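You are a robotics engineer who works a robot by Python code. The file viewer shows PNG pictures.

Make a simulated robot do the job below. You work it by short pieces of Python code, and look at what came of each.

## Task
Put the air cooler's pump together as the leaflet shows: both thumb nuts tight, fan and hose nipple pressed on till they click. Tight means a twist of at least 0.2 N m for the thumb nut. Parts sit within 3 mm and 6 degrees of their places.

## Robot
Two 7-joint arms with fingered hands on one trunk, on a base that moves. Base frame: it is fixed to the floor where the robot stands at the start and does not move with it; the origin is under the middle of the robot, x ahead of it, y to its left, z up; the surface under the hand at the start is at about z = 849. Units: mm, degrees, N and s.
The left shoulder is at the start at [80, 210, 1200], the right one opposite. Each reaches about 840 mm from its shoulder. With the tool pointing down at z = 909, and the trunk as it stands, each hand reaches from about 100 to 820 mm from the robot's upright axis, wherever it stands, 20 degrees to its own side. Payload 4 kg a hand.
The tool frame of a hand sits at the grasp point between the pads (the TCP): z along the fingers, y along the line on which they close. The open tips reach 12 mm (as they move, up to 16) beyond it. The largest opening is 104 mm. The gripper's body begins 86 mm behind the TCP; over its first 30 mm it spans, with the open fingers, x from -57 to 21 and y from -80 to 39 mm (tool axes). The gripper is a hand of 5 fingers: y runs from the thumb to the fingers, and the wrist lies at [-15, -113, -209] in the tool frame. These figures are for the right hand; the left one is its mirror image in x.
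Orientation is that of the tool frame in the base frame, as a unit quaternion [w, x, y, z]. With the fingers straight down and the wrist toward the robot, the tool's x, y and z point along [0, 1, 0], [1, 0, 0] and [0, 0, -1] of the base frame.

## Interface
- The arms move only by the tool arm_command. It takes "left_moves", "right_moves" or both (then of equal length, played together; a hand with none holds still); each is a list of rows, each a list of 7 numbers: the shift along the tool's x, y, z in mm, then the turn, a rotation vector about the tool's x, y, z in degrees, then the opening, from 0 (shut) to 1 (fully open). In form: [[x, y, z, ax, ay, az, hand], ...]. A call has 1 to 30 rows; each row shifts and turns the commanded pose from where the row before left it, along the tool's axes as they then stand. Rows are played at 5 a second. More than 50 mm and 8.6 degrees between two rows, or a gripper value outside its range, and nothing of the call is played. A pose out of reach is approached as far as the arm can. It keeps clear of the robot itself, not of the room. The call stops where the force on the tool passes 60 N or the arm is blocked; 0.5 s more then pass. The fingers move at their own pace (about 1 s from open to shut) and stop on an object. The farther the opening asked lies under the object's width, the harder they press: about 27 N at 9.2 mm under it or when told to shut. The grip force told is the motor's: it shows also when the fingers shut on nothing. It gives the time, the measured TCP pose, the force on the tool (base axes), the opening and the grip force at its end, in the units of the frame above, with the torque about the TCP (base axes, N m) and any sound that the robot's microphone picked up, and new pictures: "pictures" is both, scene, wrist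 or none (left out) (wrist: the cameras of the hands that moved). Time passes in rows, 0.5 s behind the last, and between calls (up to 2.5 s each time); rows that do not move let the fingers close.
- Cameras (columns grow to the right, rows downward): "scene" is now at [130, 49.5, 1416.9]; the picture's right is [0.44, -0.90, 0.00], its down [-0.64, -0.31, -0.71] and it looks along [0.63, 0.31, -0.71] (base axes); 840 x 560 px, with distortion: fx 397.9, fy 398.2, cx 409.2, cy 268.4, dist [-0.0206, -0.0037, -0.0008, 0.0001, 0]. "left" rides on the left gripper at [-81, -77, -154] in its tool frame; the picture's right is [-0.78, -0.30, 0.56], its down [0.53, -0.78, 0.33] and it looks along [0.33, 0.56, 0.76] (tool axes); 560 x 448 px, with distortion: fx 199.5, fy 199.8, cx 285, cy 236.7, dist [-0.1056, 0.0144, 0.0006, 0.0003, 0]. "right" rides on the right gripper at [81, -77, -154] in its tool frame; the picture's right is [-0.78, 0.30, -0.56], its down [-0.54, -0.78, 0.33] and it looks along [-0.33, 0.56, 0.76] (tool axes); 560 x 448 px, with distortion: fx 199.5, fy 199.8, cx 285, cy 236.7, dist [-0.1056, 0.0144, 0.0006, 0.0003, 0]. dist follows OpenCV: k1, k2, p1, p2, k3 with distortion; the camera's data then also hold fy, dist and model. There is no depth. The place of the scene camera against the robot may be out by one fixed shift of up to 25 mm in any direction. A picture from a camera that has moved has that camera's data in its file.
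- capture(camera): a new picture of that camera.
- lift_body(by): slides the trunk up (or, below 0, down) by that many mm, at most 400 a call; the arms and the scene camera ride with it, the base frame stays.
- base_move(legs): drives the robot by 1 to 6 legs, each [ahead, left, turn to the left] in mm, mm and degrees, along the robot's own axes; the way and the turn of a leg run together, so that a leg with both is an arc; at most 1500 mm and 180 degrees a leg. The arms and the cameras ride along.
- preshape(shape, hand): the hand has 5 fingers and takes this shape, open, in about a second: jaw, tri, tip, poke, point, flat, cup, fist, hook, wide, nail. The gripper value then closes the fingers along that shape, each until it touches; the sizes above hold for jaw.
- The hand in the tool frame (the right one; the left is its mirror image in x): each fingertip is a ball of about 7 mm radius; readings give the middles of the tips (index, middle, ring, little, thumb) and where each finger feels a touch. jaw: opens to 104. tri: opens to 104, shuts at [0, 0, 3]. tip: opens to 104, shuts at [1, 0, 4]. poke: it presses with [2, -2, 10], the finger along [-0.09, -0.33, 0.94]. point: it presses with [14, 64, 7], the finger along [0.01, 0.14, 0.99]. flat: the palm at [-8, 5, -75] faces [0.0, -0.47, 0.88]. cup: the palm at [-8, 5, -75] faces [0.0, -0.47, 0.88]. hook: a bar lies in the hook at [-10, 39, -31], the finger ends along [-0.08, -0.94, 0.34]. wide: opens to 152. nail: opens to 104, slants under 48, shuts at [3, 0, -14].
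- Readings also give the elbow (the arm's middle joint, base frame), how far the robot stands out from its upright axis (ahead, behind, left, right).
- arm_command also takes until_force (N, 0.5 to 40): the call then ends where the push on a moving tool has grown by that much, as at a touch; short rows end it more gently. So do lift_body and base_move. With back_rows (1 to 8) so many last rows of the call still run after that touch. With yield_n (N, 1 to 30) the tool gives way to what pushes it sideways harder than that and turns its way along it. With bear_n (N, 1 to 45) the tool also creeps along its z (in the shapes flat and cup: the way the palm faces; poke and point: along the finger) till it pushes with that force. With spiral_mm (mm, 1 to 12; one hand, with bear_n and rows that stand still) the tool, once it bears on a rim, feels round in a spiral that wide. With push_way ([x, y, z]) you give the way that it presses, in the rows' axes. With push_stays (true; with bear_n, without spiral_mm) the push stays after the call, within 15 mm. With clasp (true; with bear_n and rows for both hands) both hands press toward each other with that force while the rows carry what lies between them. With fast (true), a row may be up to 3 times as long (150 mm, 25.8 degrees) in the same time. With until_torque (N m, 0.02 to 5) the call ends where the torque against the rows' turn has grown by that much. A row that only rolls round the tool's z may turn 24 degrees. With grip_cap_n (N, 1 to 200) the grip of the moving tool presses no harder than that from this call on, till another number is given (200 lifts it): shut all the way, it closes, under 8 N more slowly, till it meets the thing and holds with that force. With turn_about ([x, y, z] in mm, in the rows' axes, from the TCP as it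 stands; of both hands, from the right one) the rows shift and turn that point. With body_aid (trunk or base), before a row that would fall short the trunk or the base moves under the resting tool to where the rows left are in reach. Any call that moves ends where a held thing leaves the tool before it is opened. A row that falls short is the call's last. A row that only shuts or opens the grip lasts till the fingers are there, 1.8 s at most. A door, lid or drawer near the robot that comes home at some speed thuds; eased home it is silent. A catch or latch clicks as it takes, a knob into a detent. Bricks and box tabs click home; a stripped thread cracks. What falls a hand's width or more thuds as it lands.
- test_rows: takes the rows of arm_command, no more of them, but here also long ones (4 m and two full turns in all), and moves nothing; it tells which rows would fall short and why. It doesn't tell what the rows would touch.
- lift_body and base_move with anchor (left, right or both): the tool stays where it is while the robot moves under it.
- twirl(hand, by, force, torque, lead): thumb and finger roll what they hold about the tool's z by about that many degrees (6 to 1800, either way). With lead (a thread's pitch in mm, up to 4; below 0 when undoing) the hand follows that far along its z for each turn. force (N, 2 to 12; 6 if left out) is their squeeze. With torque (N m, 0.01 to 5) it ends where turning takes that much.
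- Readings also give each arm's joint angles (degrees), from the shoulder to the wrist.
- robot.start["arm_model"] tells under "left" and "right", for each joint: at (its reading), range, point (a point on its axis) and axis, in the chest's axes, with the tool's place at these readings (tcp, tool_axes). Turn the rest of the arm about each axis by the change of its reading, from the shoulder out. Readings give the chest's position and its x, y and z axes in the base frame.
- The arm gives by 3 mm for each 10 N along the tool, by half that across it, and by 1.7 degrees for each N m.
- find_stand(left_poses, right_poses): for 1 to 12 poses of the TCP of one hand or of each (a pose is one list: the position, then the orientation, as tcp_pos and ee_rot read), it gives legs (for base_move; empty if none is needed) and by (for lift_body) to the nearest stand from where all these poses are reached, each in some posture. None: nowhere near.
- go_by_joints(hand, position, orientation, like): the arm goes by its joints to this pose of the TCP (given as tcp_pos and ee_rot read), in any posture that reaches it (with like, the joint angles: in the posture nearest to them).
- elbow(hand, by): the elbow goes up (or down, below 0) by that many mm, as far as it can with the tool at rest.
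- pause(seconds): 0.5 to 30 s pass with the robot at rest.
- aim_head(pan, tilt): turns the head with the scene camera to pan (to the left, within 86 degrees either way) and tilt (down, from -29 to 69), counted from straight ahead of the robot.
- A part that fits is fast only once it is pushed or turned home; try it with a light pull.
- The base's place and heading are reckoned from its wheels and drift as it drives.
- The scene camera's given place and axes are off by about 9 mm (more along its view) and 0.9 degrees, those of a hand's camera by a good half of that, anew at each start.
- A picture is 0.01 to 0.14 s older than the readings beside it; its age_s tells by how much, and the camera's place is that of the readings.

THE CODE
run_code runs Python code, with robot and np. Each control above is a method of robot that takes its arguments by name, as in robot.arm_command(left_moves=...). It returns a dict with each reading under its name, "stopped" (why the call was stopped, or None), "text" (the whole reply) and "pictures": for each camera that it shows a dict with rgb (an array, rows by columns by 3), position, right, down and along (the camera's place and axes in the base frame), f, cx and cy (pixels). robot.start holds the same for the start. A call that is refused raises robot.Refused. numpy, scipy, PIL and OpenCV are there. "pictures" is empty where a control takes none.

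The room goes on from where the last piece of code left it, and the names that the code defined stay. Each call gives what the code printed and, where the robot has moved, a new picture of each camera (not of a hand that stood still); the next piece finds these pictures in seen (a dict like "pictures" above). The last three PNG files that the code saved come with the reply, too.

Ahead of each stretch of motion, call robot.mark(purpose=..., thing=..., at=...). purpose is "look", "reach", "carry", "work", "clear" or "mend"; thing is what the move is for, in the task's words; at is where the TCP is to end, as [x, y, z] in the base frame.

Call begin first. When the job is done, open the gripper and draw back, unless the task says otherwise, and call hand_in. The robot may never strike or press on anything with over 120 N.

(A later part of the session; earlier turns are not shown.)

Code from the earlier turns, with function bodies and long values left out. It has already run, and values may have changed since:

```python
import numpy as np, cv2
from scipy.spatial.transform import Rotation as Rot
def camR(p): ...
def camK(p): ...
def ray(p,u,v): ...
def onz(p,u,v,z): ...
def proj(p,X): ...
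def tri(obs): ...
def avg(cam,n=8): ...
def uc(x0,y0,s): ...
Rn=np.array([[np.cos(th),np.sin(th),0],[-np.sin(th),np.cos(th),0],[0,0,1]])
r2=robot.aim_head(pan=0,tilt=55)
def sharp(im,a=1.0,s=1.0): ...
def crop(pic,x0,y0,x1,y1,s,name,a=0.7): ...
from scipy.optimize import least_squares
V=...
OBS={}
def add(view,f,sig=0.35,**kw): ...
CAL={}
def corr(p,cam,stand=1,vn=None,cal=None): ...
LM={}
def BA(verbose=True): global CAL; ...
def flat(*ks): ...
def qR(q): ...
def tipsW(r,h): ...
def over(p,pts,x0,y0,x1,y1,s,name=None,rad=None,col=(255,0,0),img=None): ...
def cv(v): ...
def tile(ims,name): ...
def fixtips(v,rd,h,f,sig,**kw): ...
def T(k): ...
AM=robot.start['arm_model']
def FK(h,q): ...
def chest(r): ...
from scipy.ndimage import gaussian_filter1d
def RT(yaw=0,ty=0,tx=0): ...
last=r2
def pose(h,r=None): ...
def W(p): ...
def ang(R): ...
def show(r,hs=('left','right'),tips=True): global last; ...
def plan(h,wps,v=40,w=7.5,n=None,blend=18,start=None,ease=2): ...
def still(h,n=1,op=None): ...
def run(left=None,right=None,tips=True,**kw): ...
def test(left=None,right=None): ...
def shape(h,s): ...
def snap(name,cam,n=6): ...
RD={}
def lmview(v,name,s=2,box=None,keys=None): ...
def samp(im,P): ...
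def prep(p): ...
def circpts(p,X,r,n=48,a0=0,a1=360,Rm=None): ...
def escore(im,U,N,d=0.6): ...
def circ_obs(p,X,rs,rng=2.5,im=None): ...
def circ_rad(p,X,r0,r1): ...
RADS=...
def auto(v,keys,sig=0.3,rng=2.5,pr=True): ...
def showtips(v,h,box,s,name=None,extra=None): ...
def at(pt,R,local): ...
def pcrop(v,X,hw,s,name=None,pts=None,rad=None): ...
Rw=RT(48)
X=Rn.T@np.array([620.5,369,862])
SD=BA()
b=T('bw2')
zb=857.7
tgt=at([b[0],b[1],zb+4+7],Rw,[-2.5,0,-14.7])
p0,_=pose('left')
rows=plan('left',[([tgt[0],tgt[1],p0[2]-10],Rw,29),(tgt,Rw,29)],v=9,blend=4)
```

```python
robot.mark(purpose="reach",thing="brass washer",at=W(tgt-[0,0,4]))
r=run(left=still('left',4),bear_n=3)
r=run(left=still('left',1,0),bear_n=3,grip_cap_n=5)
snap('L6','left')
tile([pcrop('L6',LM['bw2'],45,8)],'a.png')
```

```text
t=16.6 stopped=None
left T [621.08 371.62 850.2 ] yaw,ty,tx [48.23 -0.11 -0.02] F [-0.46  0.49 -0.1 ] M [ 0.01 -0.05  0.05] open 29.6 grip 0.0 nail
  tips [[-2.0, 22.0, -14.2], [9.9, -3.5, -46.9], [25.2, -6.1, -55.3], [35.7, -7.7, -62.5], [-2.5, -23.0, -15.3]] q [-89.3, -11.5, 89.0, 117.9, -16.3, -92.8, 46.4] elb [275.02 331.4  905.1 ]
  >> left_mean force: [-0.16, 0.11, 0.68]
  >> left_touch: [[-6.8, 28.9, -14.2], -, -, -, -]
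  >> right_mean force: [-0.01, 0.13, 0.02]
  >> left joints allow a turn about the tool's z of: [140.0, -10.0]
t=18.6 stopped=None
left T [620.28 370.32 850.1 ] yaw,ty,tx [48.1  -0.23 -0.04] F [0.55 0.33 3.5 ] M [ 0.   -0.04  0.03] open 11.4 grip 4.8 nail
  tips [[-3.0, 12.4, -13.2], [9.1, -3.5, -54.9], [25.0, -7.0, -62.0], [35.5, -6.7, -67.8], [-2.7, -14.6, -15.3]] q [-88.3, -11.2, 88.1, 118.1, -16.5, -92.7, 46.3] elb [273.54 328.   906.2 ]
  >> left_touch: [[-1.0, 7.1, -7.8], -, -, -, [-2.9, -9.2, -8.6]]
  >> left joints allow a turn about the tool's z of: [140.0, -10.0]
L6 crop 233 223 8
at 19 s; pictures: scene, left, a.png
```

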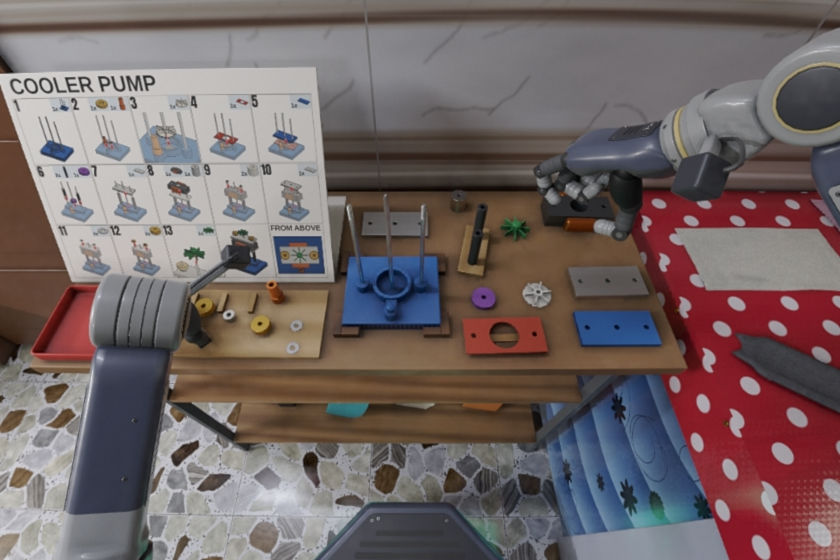

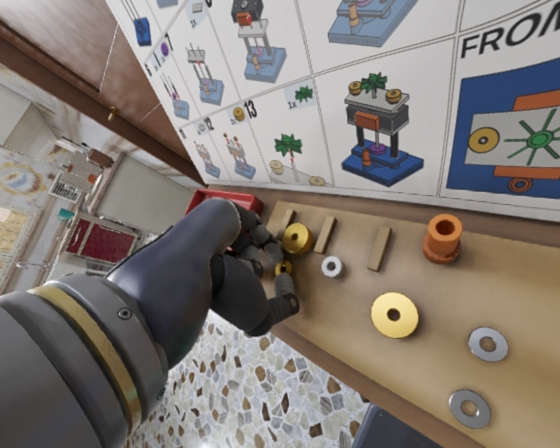

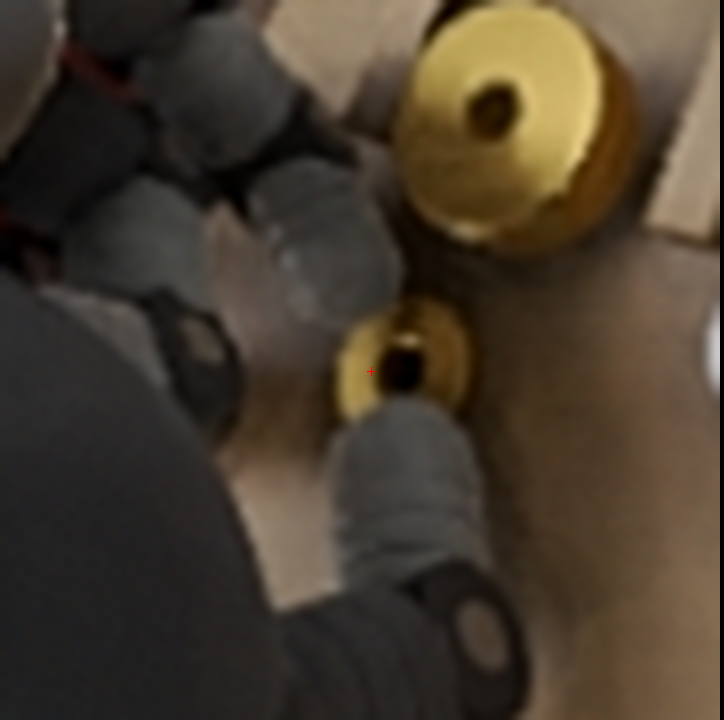

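```python
p0,R0_=pose('left')
robot.mark(purpose="carry",thing="brass washer",at=W(p0+[0,0,32]))
r=run(left=[[0,0,-4,0,0,0,0]]+[[0,0,-8,0,0,0,0]]*4)
snap('L7','left'); snap('R7','right'); snap('S7','scene')
def toolpt(h,loc,r=None):
    p,R=pose(h,r); return Rn.T@(p+R@np.array(loc,float))
X=toolpt('left',[-2.5,-1,-11])
tile([pcrop('L7',X,30,12),pcrop('R7',X,30,12)],'a.png')
```

```text
t=20.1 stopped=None
left T [620.69 369.42 886.9 ] yaw,ty,tx [48.23 -0.23 -0.04] F [ 0.37 -0.14  0.1 ] M [ 0.02 -0.02  0.05] open 10.9 grip 5.2 nail
  tips [[-3.0, 12.4, -13.2], [9.4, -2.5, -57.1], [24.8, -5.9, -63.9], [38.0, -6.6, -69.0], [-2.7, -14.6, -15.3]] q [-104.2, -19.9, 101.1, 121.6, -9.9, -102.3, 50.4] elb [298.88 370.2  915.7 ]
  >> left_touch: [[-1.9, 8.0, -7.8], -, -, -, [-2.7, -8.7, -8.1]]
  >> left joints allow a turn about the tool's z of: [140.0, 0.0]
L7 crop 251 238 12
R7 crop 104 8 12
at 20 s; pictures: scene, left, a.png
```

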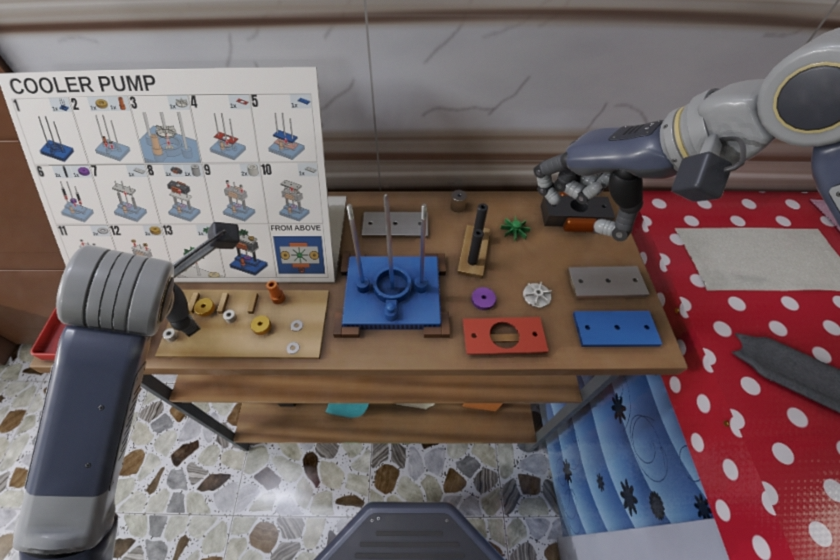

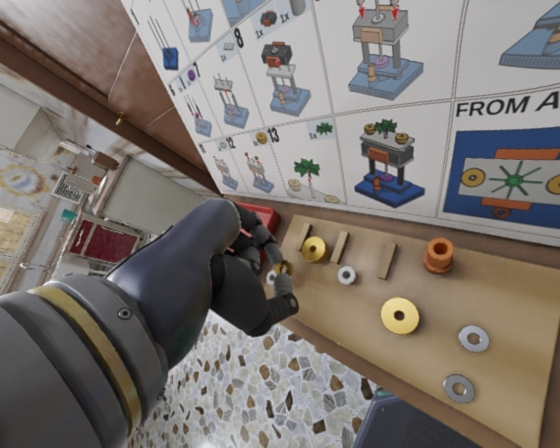

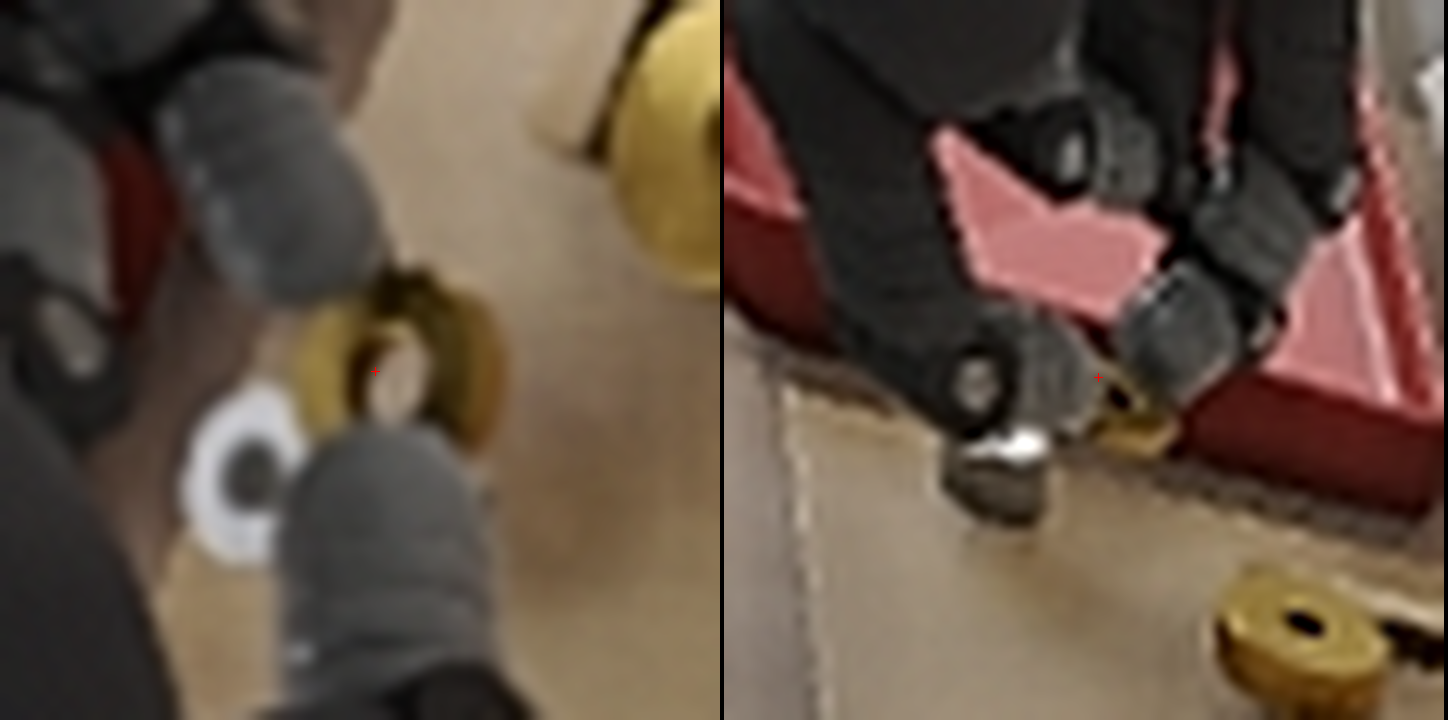

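```python
def ringov(v,rings,X,hw,s,Rm=None,a=0.7):
    p=cv(v) if isinstance(v,str) else v; u=proj(p,X)[0]; H,Wd=p['rgb'].shape[:2]
    x0=int(np.clip(u[0]-hw,0,Wd-2*hw)); y0=int(np.clip(u[1]-hw,0,H-2*hw)); c=crop(p,x0,y0,x0+2*hw,y0+2*hw,s,None,a).copy()
    for Xc,r_ in rings:
        U,_=circpts(p,Xc,r_,36,Rm=Rm)
        for q in (U-[x0,y0]+.5)*s-.5: cv2.circle(c,tuple(np.int32(np.round(q*16))),20,(0,255,255),-1,cv2.LINE_AA,4)
    print('crop',x0,y0,s); return c
def cv(v):
    p,cam,st=V[v]; return corr(p,cam,st,v if v in CAL else None)
def loc(h,X,r=None):
    p,R=pose(h,r); return R.T@(Rn@X-p)
X,e=tri([(cv('L7'),*uc(251,238,12)(390,372)),(cv('R7'),*uc(104,8,12)(1121-724,398))]); print(loc('left',X),e)
up=np.array([0,0,1.])
V['L7']=(avg('left',16),'left',1); V['R7']=(avg('right',16),'right',1)
tile([ringov(v,[(X,9),(X,3.6)],X,18,20) for v in ('L7','R7')],'a.png')
tile([ringov(v,[],X,18,20) for v in ('L7','R7')],'b.png')
```

```text
[-4.33 -0.48 -9.68] [1.46, 1.46]
crop 266 249 20
crop 117 22 20
crop 266 249 20
crop 117 22 20
at 20 s; pictures: a.png, b.png
```

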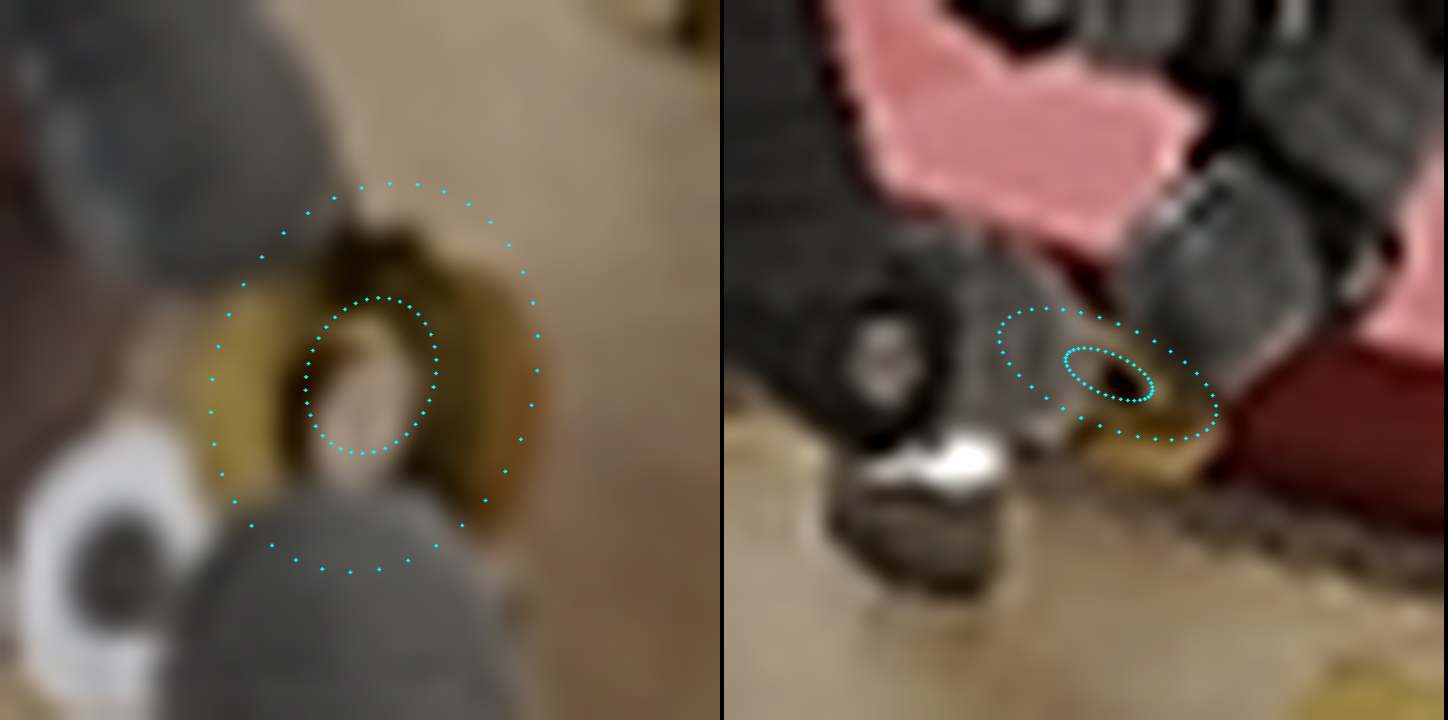

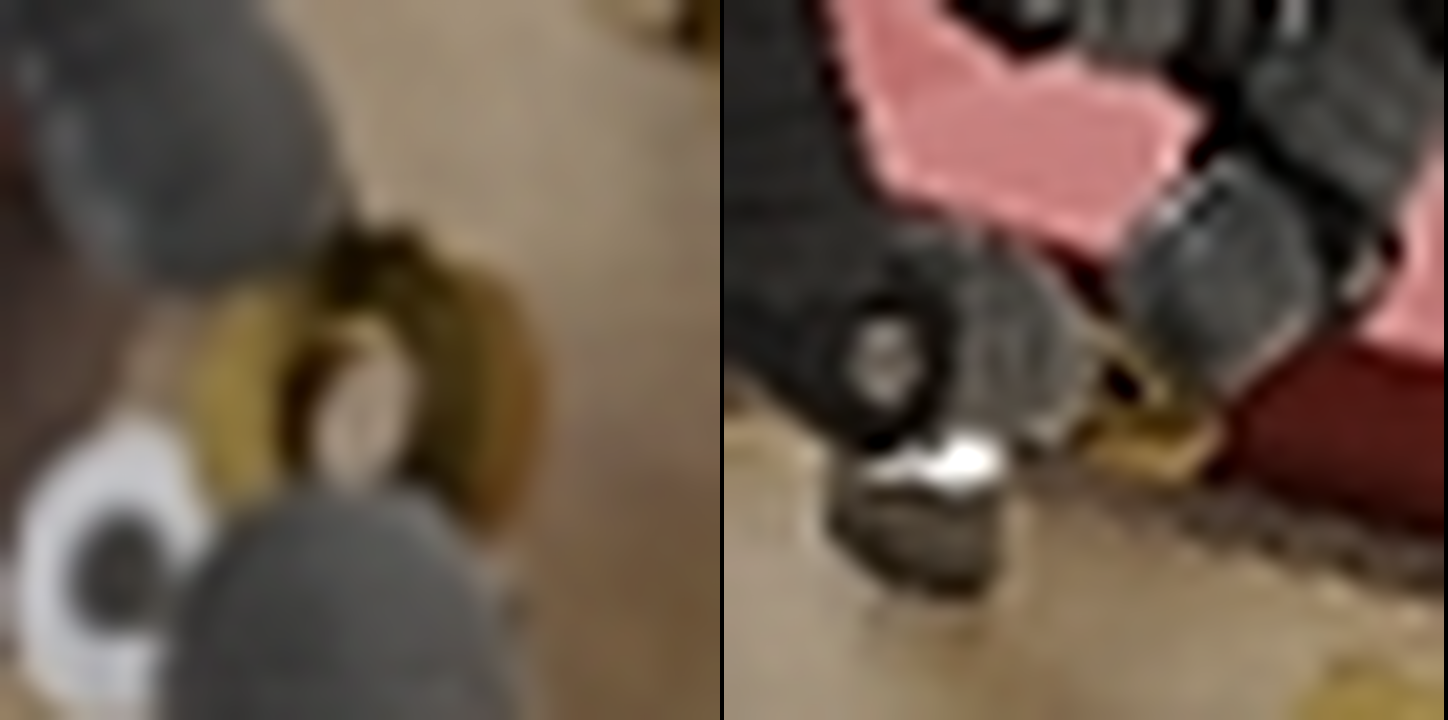

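```python
def inhand(h,v,u,w,zloc):
    p=cv(v); o,d=ray(p,u,w); r_=RD[v]; o=loc(h,o,r_); d=pose(h,r_)[1].T@Rn@d; return o+d*(zloc-o[2])/d[2]
hl=inhand('left','L7',*uc(266,249,20)(348,402),-10.8); print(hl)
Rw=RT(-45); c=T('rodC')
tgt=at([c[0],c[1],1061+12+3],Rw,hl)
rows=plan('left',[((612,345,975),RT(22),0),((640,230,1075),RT(-20),0),(tgt+[0,20,12],RT(-42),0),(tgt,Rw,0)],v=30,w=7,blend=30); test(rows)
robot.mark(purpose="carry",thing="brass washer onto the shaft",at=W(tgt))
r=run(left=rows); print('err',pose('left')[0]-tgt)
snap('L8','left',12); snap('R8','right',12); snap('S8','scene',12)
X=toolpt('left',hl)
tile([pcrop(v,X,30,8,pts=[X,LM['rodC']]) for v in ('L8','R8','S8')],'a.png')
```

```text
[ -3.39  -1.66 -10.8 ]
17 rows: left hand would fall short: row 7, 8, 9, 10, 11, 12, 13, 14, 15, 16 (row 7: joint 1, 2 at its end (1 is at the shoulder); short by 19.0 mm and 5.0 degrees; another posture of the arm reaches the last pose; with body_aid the robot looks for a place from which the rows are in reach)
left fingertips at the last pose, as now bent (base frame): [[623.0, 315.0, 1076.0], [614.0, 332.0, 1120.0], [618.0, 348.0, 1127.0], [623.0, 358.0, 1132.0], [598.0, 326.0, 1078.0]]
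t=21.7 stopped=None
left T [618.72 318.92 999.2 ] yaw,ty,tx [10.83  0.    0.  ] F [ 0.61 -0.65  0.2 ] M [ 0.02  0.02 -0.01] open 10.9 grip 5.0 nail
  tips [[-3.0, 12.4, -13.2], [9.4, -2.5, -57.1], [24.8, -5.9, -63.9], [38.0, -6.6, -69.0], [-3.1, -13.7, -14.9]] q [-106.7, -66.7, 104.5, 131.5, 47.9, -96.0, 54.2] elb [ 354.92  540.24 1074.  ]
  >> left_touch: [[-2.3, 7.7, -8.4], -, -, -, [-3.6, -9.0, -8.0]]
  >> left hand out of reach, approached as far as the arm can: row 7 (row 7: joint 1, 2 at its end (1 is at the shoulder); short by 19.0 mm and 5.0 degrees)
  >> left joints allow a turn about the tool's z of: [80.0, 0.0]
err [-69.22 231.72 -66.  ]
L8 crop 251 239 8
R8 crop 102 0 8
S8 crop 151 239 8
at 22 s; pictures: scene, left, a.png
```

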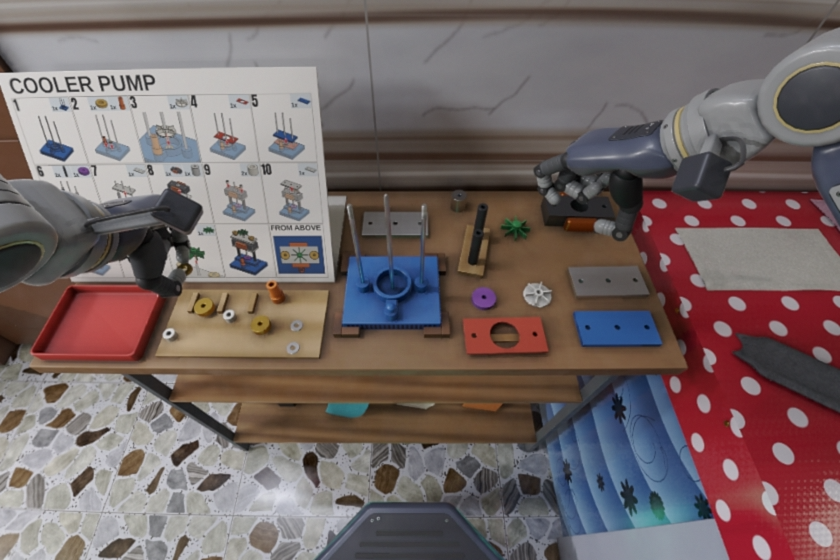

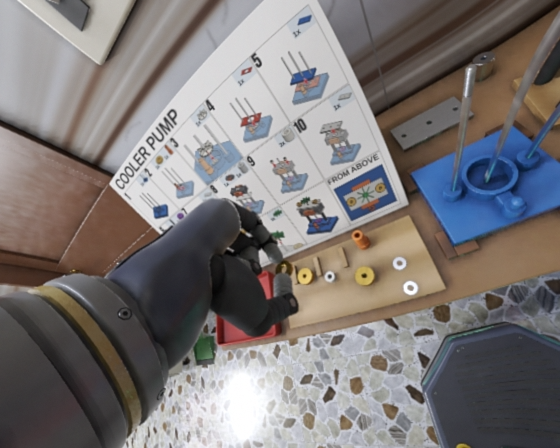

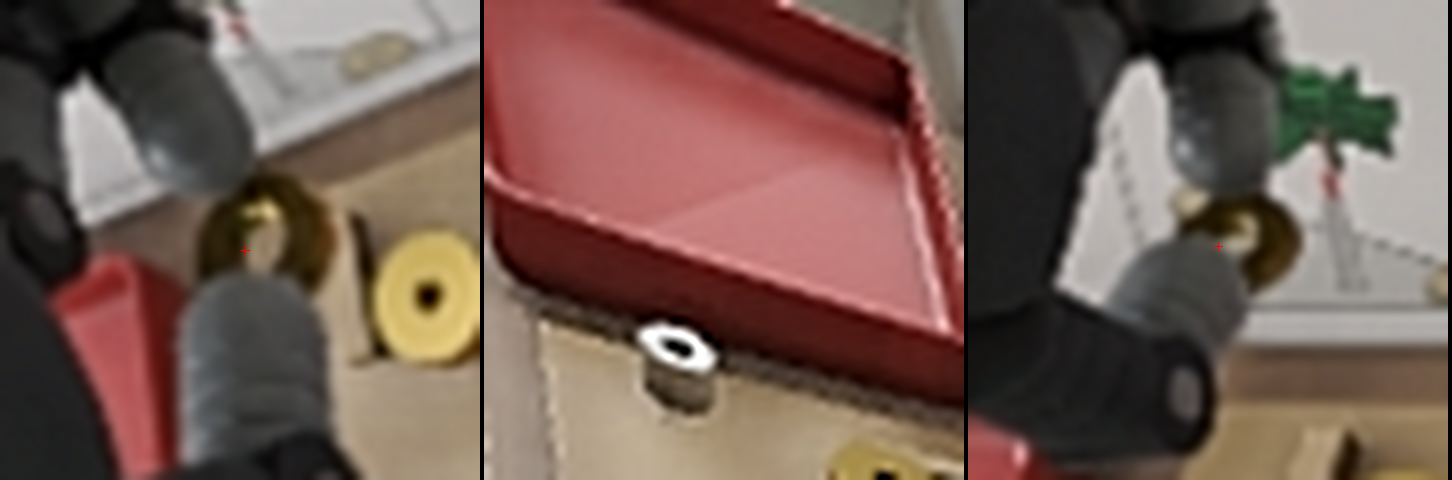

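```python
V['L8']=(avg('left',16),'left',1); V['S8']=(avg('scene',16),'scene',1)
X=toolpt('left',hl)
tile([ringov(v,[],X,18,20) for v in ('L8','S8')],'a.png')
def FKT(h,q,dz=0):
    c,A=chest(last); p,R,pts,ax=FK(h,q); off=np.array(last[h+'_tcp_pos'])-(c+A@FK(h,last[h+'_joint angles'])[0])
    c=c+off+[0,0,dz]; return Rn@(c+A@p),Rn@A@R,(c+pts@A.T)@Rn.T,ax@A.T@Rn.T
def IK(h,p,R,q0,dz=0,wq=0.02,margin=3):
    lo,hi=np.array(AM[h]['range']).T; q0=np.clip(q0,lo+margin+.1,hi-margin-.1)
    def f(q):
        a,B,_,_=FKT(h,q,dz); return np.r_[a-p,3*Rot.from_matrix(B.T@R).as_rotvec(degrees=True),wq*(q-q0)]
    s=least_squares(f,q0,bounds=(lo+margin,hi-margin)); return s.x,np.linalg.norm(s.fun[:6])
q0=np.array(last['left_joint angles'])
for nm,p,R in [('shaft',tgt,Rw),('way',np.array([630,230,1080.]),RT(-20)),('way2',np.array([580,300,1050.]),RT(-10))]:
    for g in ([30,60,-50,110,50,-90,0],[10,40,-20,110,30,-100,20],[60,70,-70,110,70,-90,0]):
        q,e=IK('left',p,R,np.array(g,float)); print(nm,q,round(e,1),'elbow',FKT('left',q)[2][3])
        print('   ',[tuple(np.round(FKT('left',q0+(q-q0)*s)[0]).astype(int).tolist())+(int(np.degrees(np.arccos(-FKT('left',q0+(q-q0)*s)[1][2,2]))),) for s in np.linspace(.15,.9,6)])
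```

```text
crop 263 251 20
crop 163 251 20
shaft [ 19.88  65.32 -47.32 103.17  56.63 -98.38  14.04] 0.0 elbow [ 544.12  376.37 1060.87]
    [(518, 285, 874, 29), (459, 166, 843, 51), (469, 45, 895, 63), (518, -22, 983, 60), (576, -30, 1051, 44), (641, 17, 1072, 19)]
shaft [   4.57   55.29  -26.36  103.17   40.43 -110.88    2.69] 0.0 elbow [ 533.32  299.51 1012.74]
    [(529, 306, 881, 24), (465, 216, 831, 44), (459, 106, 849, 54), (503, 29, 910, 53), (569, 5, 980, 39), (642, 36, 1036, 17)]
shaft [ 29.45  78.48 -63.1  103.17  69.57 -84.1   21.25] 0.0 elbow [ 543.48  430.83 1129.75]
    [(513, 261, 871, 32), (463, 117, 865, 58), (486, -6, 957, 71), (529, -59, 1068, 67), (570, -59, 1125, 48), (634, -4, 1104, 20)]
way [  43.9    64.14  -43.82  123.75   60.83 -112.     30.23] 0.0 elbow [ 478.12  464.33 1054.74]
    [(508, 291, 885, 28), (457, 181, 871, 51), (484, 86, 935, 63), (539, 55, 1024, 61), (585, 79, 1084, 45), (619, 151, 1094, 19)]
way [  43.9    64.13  -43.82  123.75   60.83 -112.     30.23] 0.0 elbow [ 478.12  464.32 1054.72]
    [(508, 291, 885, 28), (457, 181, 871, 51), (484, 86, 935, 63), (539, 55, 1024, 61), (585, 79, 1084, 45), (619, 151, 1094, 19)]
way [ 55.07  76.81 -56.45 123.74  71.42 -96.94  37.08] 0.0 elbow [ 449.67  518.23 1119.43]
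    [(507, 271, 883, 32), (472, 142, 892, 57), (515, 52, 991, 70), (563, 35, 1100, 67), (592, 63, 1150, 48), (621, 136, 1123, 21)]
way2 [  65.61   56.71  -47.16  134.81   63.21 -112.     28.54] 0.0 elbow [ 384.73  498.86 1022.59]
    [(501, 301, 889, 28), (453, 198, 879, 50), (488, 116, 944, 61), (545, 103, 1028, 59), (583, 142, 1078, 43), (595, 222, 1074, 19)]
way2 [  65.61   56.7   -47.16  134.81   63.2  -112.     28.54] 0.0 elbow [ 384.73  498.85 1022.58]
    [(501, 301, 889, 28), (453, 198, 879, 50), (488, 116, 944, 61), (545, 103, 1028, 59), (583, 142, 1078, 43), (595, 222, 1074, 19)]
way2 [  74.68   66.99  -56.9   134.81   70.13 -100.05   33.89] 0.0 elbow [ 353.13  537.63 1071.36]
    [(501, 286, 887, 30), (469, 169, 895, 54), (518, 93, 985, 66), (570, 92, 1084, 63), (595, 132, 1127, 46), (602, 214, 1095, 20)]
at 22 s; pictures: a.png
```

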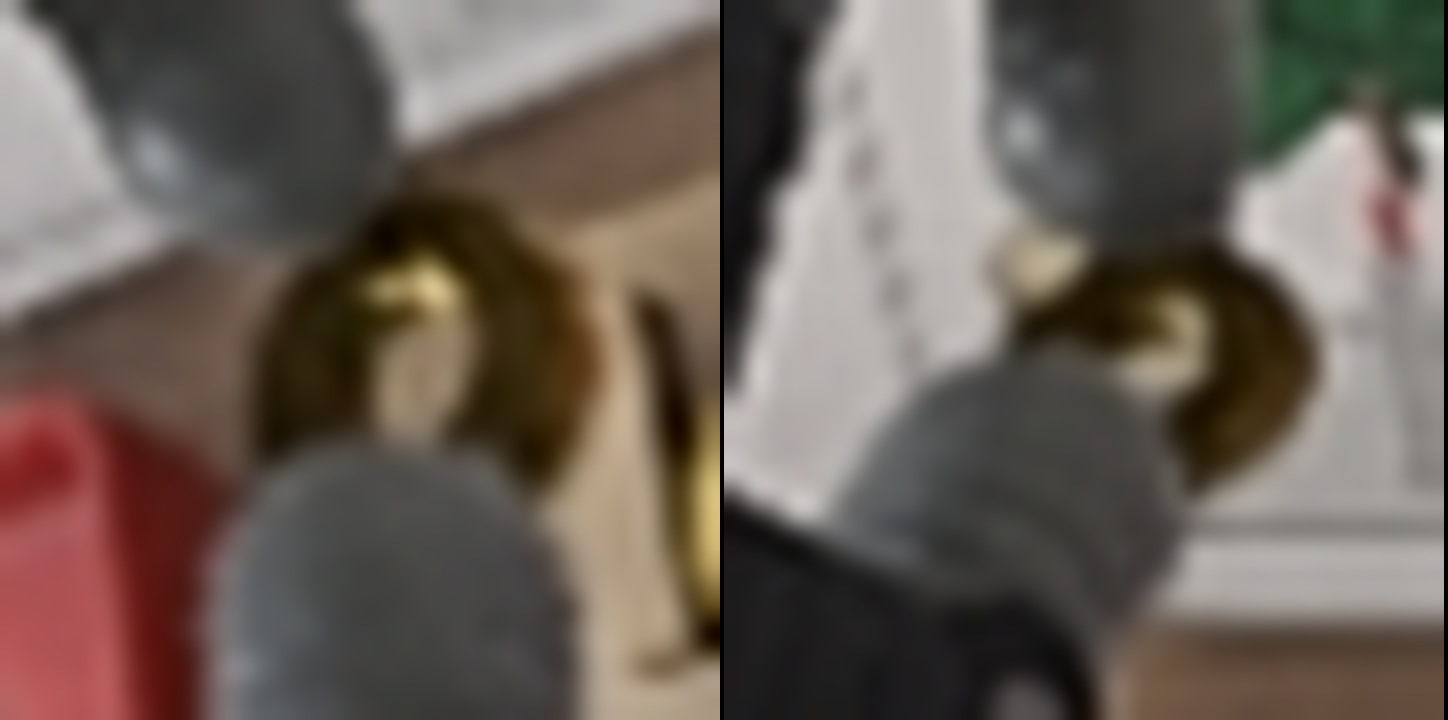

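```python
MNT={}
for h,v in (('left','L1'),('right','R1')):
    p=V[v][0]; Rt=qR(r2[h+'_ee_rot']); MNT[h]=(Rt.T@(p['position']-np.array(r2[h+'_tcp_pos'])),Rt.T@camR(p)); print(h,MNT[h][0],MNT[h][1].T.round(3).tolist())
def picpose(v):
    p,h,_=V[v]; Rt=camR(p)@MNT[h][1].T; return Rn@(p['position']-Rt@MNT[h][0]),Rn@Rt
for v in ('L2','L3','L4','L5','L6','L7','L8','R2'): h=V[v][1]; a,B=picpose(v); print(v,a-pose(h,RD[v])[0],ang(B)-ang(pose(h,RD[v])[1]))
robot.mark(purpose="carry",thing="brass washer (trunk up for reach)",at=W(picpose('L8')[0]))
r=show(robot.lift_body(by=150,anchor='both'))
rows=plan('left',[((640,230,1075),RT(-20),0),(tgt+[0,20,12],RT(-42),0),(tgt,Rw,0)],v=30,w=7,blend=30); test(rows)
```

```text
left [ -82.87  -77.01 -153.31] [[-0.777, -0.295, 0.557], [0.534, -0.777, 0.333], [0.334, 0.556, 0.761]]
right [  80.93  -78.34 -153.66] [[-0.776, 0.295, -0.557], [-0.534, -0.778, 0.332], [-0.335, 0.555, 0.761]]
L2 [0.44 0.12 1.69] [-0.1   0.03  0.1 ]
L3 [ 0.5  -1.58  0.68] [-0.07  0.08  0.03]
L4 [-0.7   1.28 -0.08] [ 0.   -0.04 -0.07]
L5 [-0.66  0.72  0.66] [-0.06  0.12  0.06]
L6 [-0.48 -0.27  0.46] [-0.11  0.13 -0.04]
L7 [-1.74  1.32 -0.43] [-0.25  0.03  0.07]
L8 [-0.54 -0.55  0.63] [-0.02  0.06  0.03]
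R2 [0.44 1.89 0.87] [ 0.19  0.07 -0.16]
t=24.5 stopped=None
left T [619.03 317.74 997.6 ] yaw,ty,tx [10.88 -0.1  -0.06] F [-0.68 -0.39  0.6 ] M [-0.03  0.01  0.  ] open 9.2 grip 4.8 nail
  tips [[-3.0, 12.4, -13.2], [9.4, -2.5, -57.1], [24.8, -4.7, -63.9], [38.0, -6.6, -69.0], [-2.8, -14.6, -15.4]] q [-90.3, -51.3, 67.7, 122.5, 17.6, -71.1, 53.1] elb [ 280.32  508.19 1166.9 ]
right T [ 682.99 -136.11 1020.7 ] yaw,ty,tx [44.95  0.02 -0.11] F [ 0.78 -0.19  0.5 ] M [-0.04  0.   -0.02] open 46.9 grip 0.0 nail
  tips [[1.3, 31.2, -13.6], [-9.0, -3.1, -47.3], [-25.0, -6.7, -55.8], [-36.0, -8.1, -62.4], [1.4, -30.6, -14.5]] q [69.6, 47.8, -82.8, 102.5, 61.8, -68.7, -20.5] elb [ 357.6  -367.61 1146.8 ]
  >> left_touch: [[-0.5, 6.7, -6.7], -, -, -, [-4.0, -9.7, -8.4]]
12 rows: every row is in reach
left fingertips at the last pose, as now bent (base frame): [[623.0, 314.0, 1079.0], [614.0, 331.0, 1123.0], [619.0, 347.0, 1130.0], [623.0, 358.0, 1135.0], [599.0, 325.0, 1081.0]]
at 24 s; pictures: scene
```

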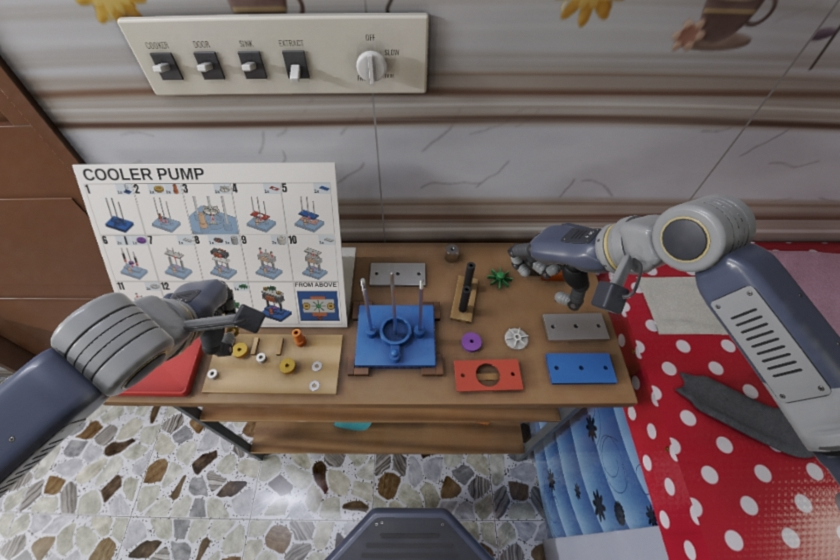

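```python
snap('L9','left',12); snap('S9','scene',12); snap('R9','right',8)
tile([crop(V[v][0],263,251,299,287,13,None) for v in ('L7','L8','L9')],'a.png')
X=toolpt('left',hl); tile([ringov(v,[],X,16,20) for v in ('S9',)],'b.png')
```

```text
crop 216 315 20
at 24 s; pictures: a.png, b.png
```

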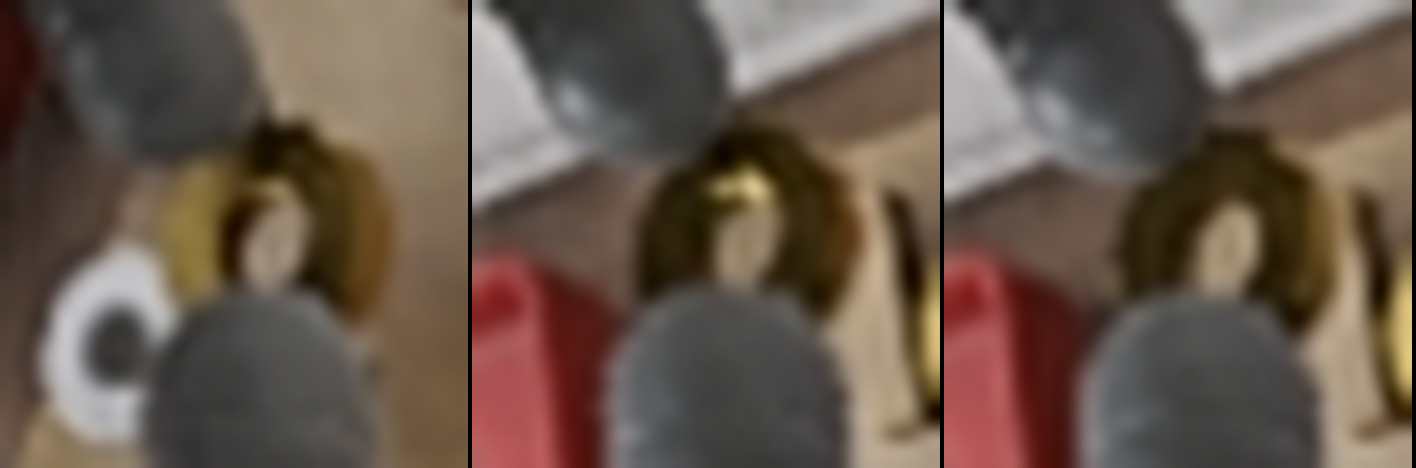

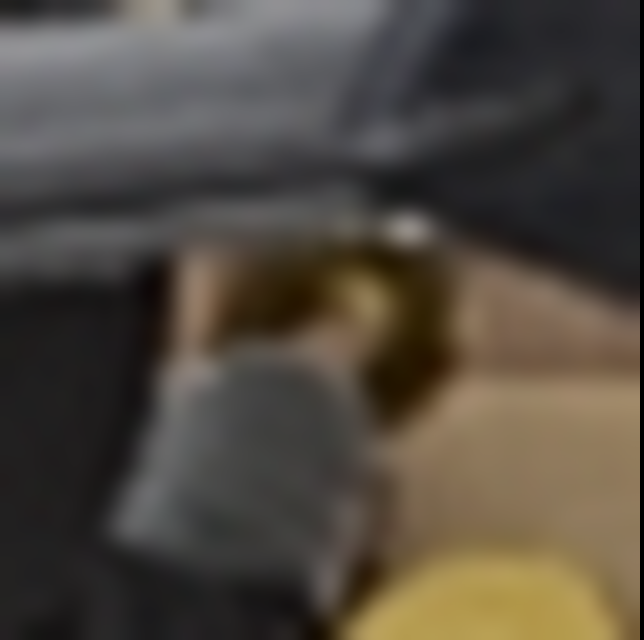

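```python
def go(left=None,right=None,**kw):
    if left and right:
        n=max(len(left),len(right)); left=left+[[0]*6+[left[-1][6]]]*(n-len(left)); right=right+[[0]*6+[right[-1][6]]]*(n-len(right))
    a={k:v for k,v in (('left_moves',left),('right_moves',right)) if v}
    t=robot.test_rows(**a)['text']
    if 'every row is in reach' not in t: raise RuntimeError(t)
    return run(left,right,**kw)
robot.mark(purpose="carry",thing="brass washer onto the shaft",at=W(tgt))
r=go(left=rows); print('err',pose('left')[0]-tgt)
snap('L10','left',12); snap('R10','right',12); snap('S10','scene',12)
print(picpose('L10')[0]-tgt)
X=toolpt('left',hl)
tile([pcrop(v,X,30,8,pts=[X,LM['rodC']]) for v in ('L10','R10','S10')],'a.png')
```

```text
t=30.2 stopped=None
left T [ 687.41   86.69 1066.7 ] yaw,ty,tx [-44.95   0.     0.  ] F [0.47 0.68 0.  ] M [-0.04 -0.04 -0.01] open 9.2 grip 5.1 nail
  tips [[-3.0, 12.4, -13.2], [9.4, -2.5, -57.1], [24.8, -4.7, -63.9], [38.0, -6.6, -69.0], [-2.6, -14.6, -14.8]] q [-6.5, 26.1, -12.1, 103.9, 20.9, -94.4, -18.1] elb [ 411.77  261.09 1069.6 ]
  >> left_touch: [[-1.3, 7.8, -7.0], -, -, -, [-2.5, -9.7, -7.8]]
  >> left joints allow a turn about the tool's z of: [180.0, -210.0]
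err [-0.53 -0.51  1.5 ]
[-1.48 -0.86  2.5 ]
L10 crop 251 240 8
R10 crop 211 15 8
S10 crop 360 236 8
at 30 s; pictures: scene, left, a.png
```

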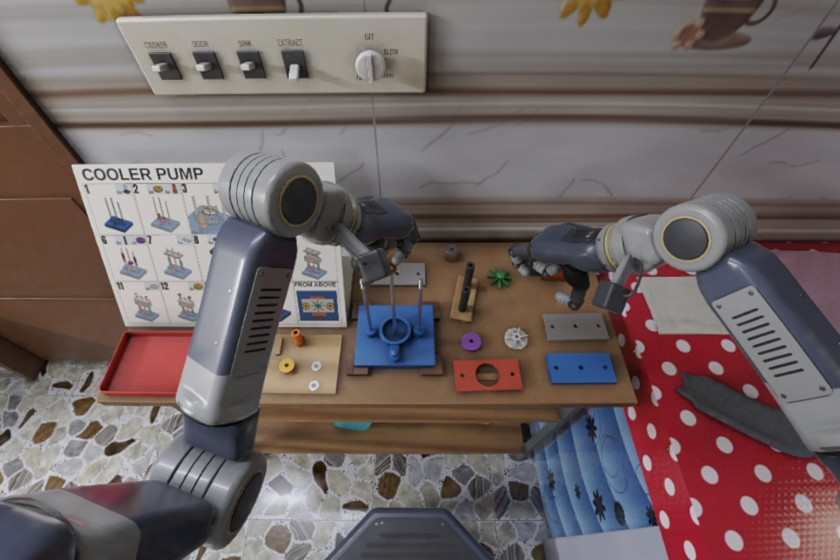

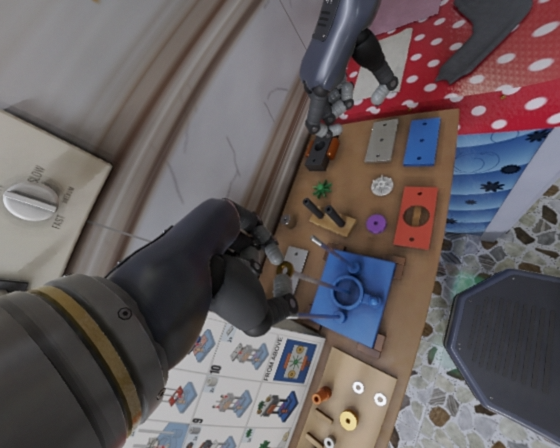

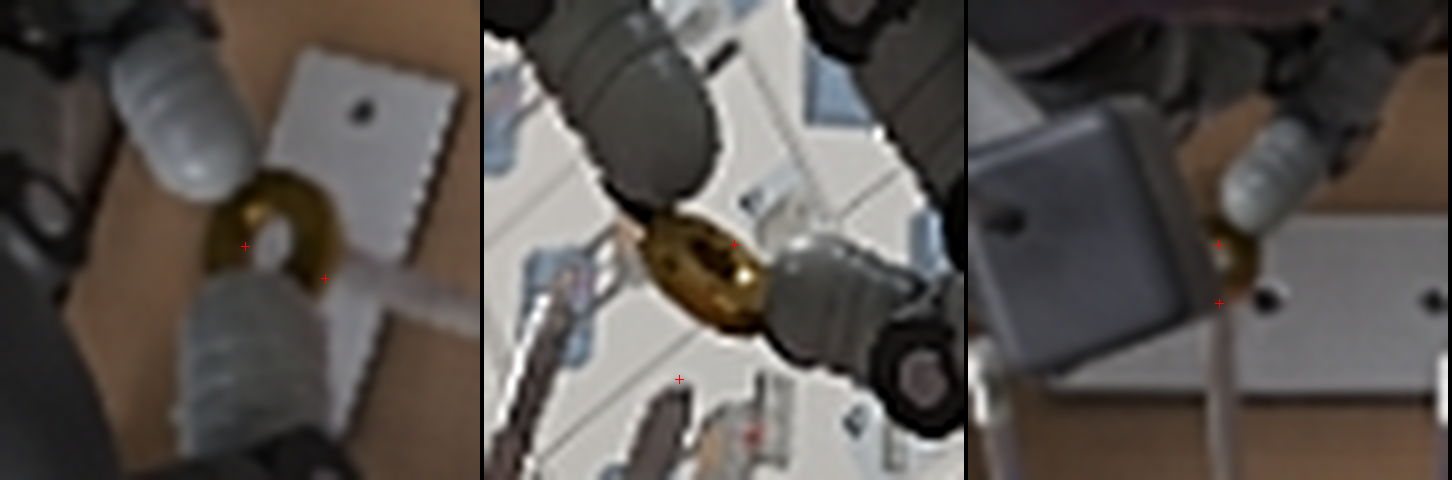

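```python
def rod_off(p,k,zs=(8,60),rad=3.0,rng=3,im=None,Xt=None):
    im=prep(p) if im is None else im; Xt=LM[k] if Xt is None else Xt
    Z=np.linspace(*zs,40); A=Xt-np.outer(Z,[0,0,1]); d=Xt-p['position']; e=np.cross(d,[0,0,1.]); e/=np.linalg.norm(e)
    a,b=proj(p,A[[0,-1]]); t=(b-a)/np.linalg.norm(b-a); N=np.array([t[1],-t[0]])
    U=np.vstack([proj(p,A+rad*e),proj(p,A-rad*e)]); g=np.arange(-rng,rng,.05)
    sc=escore(im,U[None]+g[:,None,None]*N,N[None,None],0.7); sc=gaussian_filter1d(sc,3)
    i=np.argmax(sc); return g[i]*N,U+g[i]*N,sc[i]
def rodview(v,k,X,hw=22,s=11,zs=(8,60),rings=(),Rm=None):
    p=cv(v); off,U,sc=rod_off(p,k,zs); u=proj(p,X)[0]; H,Wd=p['rgb'].shape[:2]
    x0=int(np.clip(u[0]-hw,0,Wd-2*hw)); y0=int(np.clip(u[1]-hw,0,H-2*hw)); c=crop(p,x0,y0,x0+2*hw,y0+2*hw,s,None).copy()
    def dots(U,col):
        for q in (U-[x0,y0]+.5)*s-.5: cv2.circle(c,tuple(np.int32(np.round(q*16))),16,col,-1,cv2.LINE_AA,4)
    dots(U,(0,255,0)); dots(proj(p,LM[k]+np.outer(np.arange(0,40,2),[0,0,1]))+off,(255,0,0))
    for Xc,r_ in rings: dots(circpts(p,Xc,r_,28,Rm=Rm)[0],(0,255,255))
    print(v,'crop',x0,y0,s,'rod off',off,'score %.1f'%sc); return c
auto('L10',['red1','red2','bl1','bl2','bl3','g1','g2','g3','purple','tube1','tube2','w1','w2','nut2','nip','sp2','h3'])
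auto('R10',['red1','red2','bl1','bl2','bl3','g1','g2','g3','purple','tube1','tube2','w1','w2','nut2','nip','sp2','nut1','sp1'])
auto('S10',['red1','red2','bl1','bl2','bl3','g1','g2','g3','purple','w1','w2','nut2','nip','h2','h3'])
for v in ('L5','L6','L7','L8','L9','R3','R5','R7','R8','R9','S3','S4','S7','S8','S9'):
    pass
VALL=V
def BA2(**kw):
    global V
    V={v:x for v,x in VALL.items() if any(k[0]==v for k in OBS)}
    try: return BA(**kw)
    finally: V=VALL
SD=BA2(verbose=False); print({k:CAL[k] for k in ('scene','left','right','L10','R10','S10')})
for k in ('rodL','rodC','rodR'): print(k,T(k))
X=LM['rodC']+[0,0,10]
tile([rodview('L10','rodC',X),rodview('R10','rodC',X),rodview('S10','rodC',X,16,15)],'a.png')
```

```text
L10 red1(0.0,-1.4|17) red2(0.1,-1.3|18) bl1(-0.1,-1.2|19) bl2(-0.4,-1.2|16) bl3(-0.3,-1.0|15) g1(-0.4,-0.9|16) g2(-0.1,-1.0|17) g3(-0.4,-1.0|18) purple(-0.2,-1.4|17) tube1(-0.2,-1.4|12) tube2(-0.6,-1.2|13) w1(0.4,-1.9|28) w2(0.4,-2.0|26) nut2(0.3,-1.6|36) nip(0.2,-2.0|28) sp2(0.1,-1.6|29) h3(-0.1,-0.9|19)
R10 red1(0.1,1.3|21) red2(0.3,1.3|26) bl1(0.3,1.2|22) bl2(0.3,1.2|22) bl3(0.4,1.2|21) g1(0.1,0.8|25) g2(0.2,1.0|23) g3(0.3,1.0|20) purple(-0.0,1.1|27) tube1(0.1,1.0|17) tube2(0.0,0.9|15) w1(0.0,1.8|19) w2(0.1,1.7|21) nut2(0.2,1.8|35) nip(0.1,1.8|35) sp2(0.4,1.8|38) nut1(0.5,1.9|29) sp1(0.7,2.0|41)
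S10 red1(-0.5,-0.2|17) red2(-0.3,-0.1|19) bl1(-0.3,-0.1|18) bl2(-0.3,-0.1|18) bl3(-0.6,-0.2|15) g1(-0.5,0.0|17) g2(-0.5,0.0|19) g3(-0.4,-0.0|16) purple(-0.4,-0.1|21) w1(0.3,-0.4|18) w2(0.3,-0.5|19) nut2(0.3,-0.4|30) nip(0.5,-0.5|26) h2(-0.3,-0.0|20) h3(-0.5,0.1|19)
{'scene': array([ 7.41,  2.12, 25.7 ,  0.91, -0.32,  0.02]), 'left': array([-1.49,  0.19, -4.65, -0.32,  0.14,  0.32]), 'right': array([-1.25, -1.31,  5.71,  0.23, -0.09,  0.15]), 'L10': array([-0.24,  0.62, -0.07,  0.11,  0.08,  0.  ]), 'R10': array([-0.11,  0.02,  0.42,  0.2 ,  0.05,  0.04]), 'S10': array([-0.36, -0.09,  0.74, -0.04, -0.  ,  0.03])}
rodL [ 683.59  128.82 1043.38]
rodC [ 684.37   85.68 1059.04]
rodR [ 684.12   43.28 1043.44]
L10 crop 263 248 11 rod off [-0.  0.] score 9.0
R10 crop 216 32 11 rod off [-0.05 -0.02] score 25.5
S10 crop 374 253 15 rod off [-0.5   0.04] score 9.5
at 30 s; pictures: a.png
```

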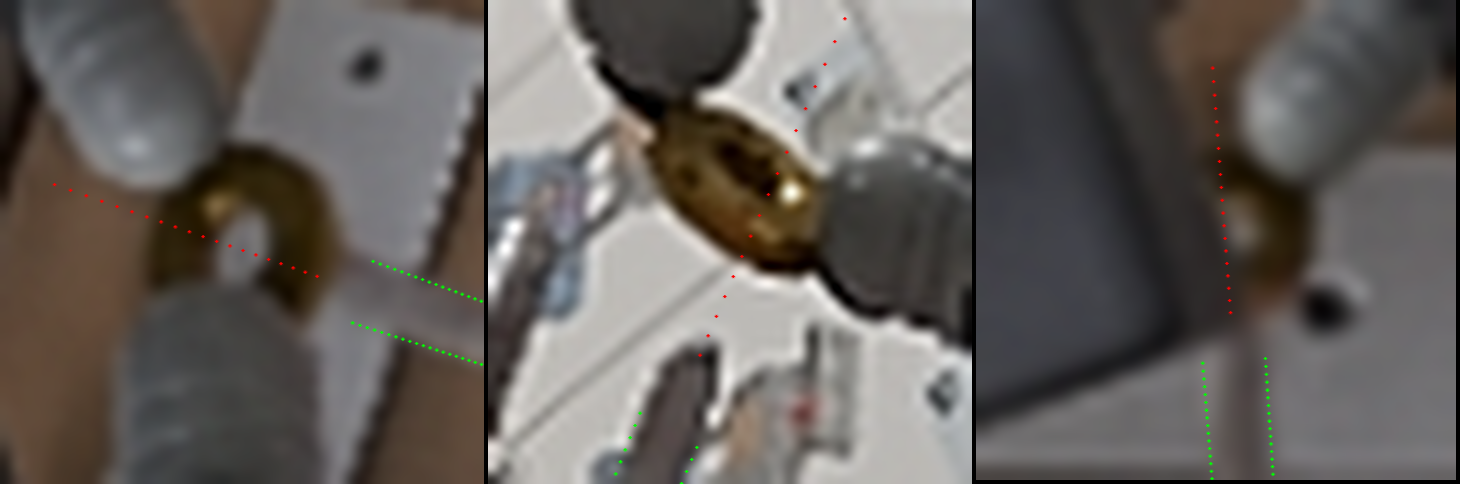

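```python
import inspect
def relalign(k,obs,zs=(8,60)):
    O=[]
    for v,(u,w) in obs.items():
        p=cv(v); off,_,_=rod_off(p,k,zs); O.append((p,u-off[0],w-off[1]))
    X,e=tri(O); print('hole - rod tip (T):',Rn@(X-LM[k]),'res',e); return X
X=relalign('rodC',{'L10':uc(263,248,11)(243,247),'R10':uc(216,32,11)(250,189)})
rg=[(X+[0,0,1.5],8.6),(X+[0,0,1.5],3.6),(X-[0,0,1.5],8.6)]
tile([rodview('L10','rodC',X,15,16,rings=rg),rodview('R10','rodC',X,15,16,rings=rg),rodview('S10','rodC',X,12,20,rings=rg)],'a.png')
tile([ringov('R10',[],X,18,24)],'b.png')
print(loc('left',X))
```

```text
hole - rod tip (T): [-2.78 -0.25 15.62] res [0.15, 0.15]
L10 crop 269 255 16 rod off [-0.  0.] score 9.0
R10 crop 223 33 16 rod off [-0.05 -0.02] score 25.5
S10 crop 378 256 20 rod off [-0.5   0.04] score 9.5
crop 220 30 24
[-5.   -3.22 -7.96]
at 30 s; pictures: a.png, b.png
```

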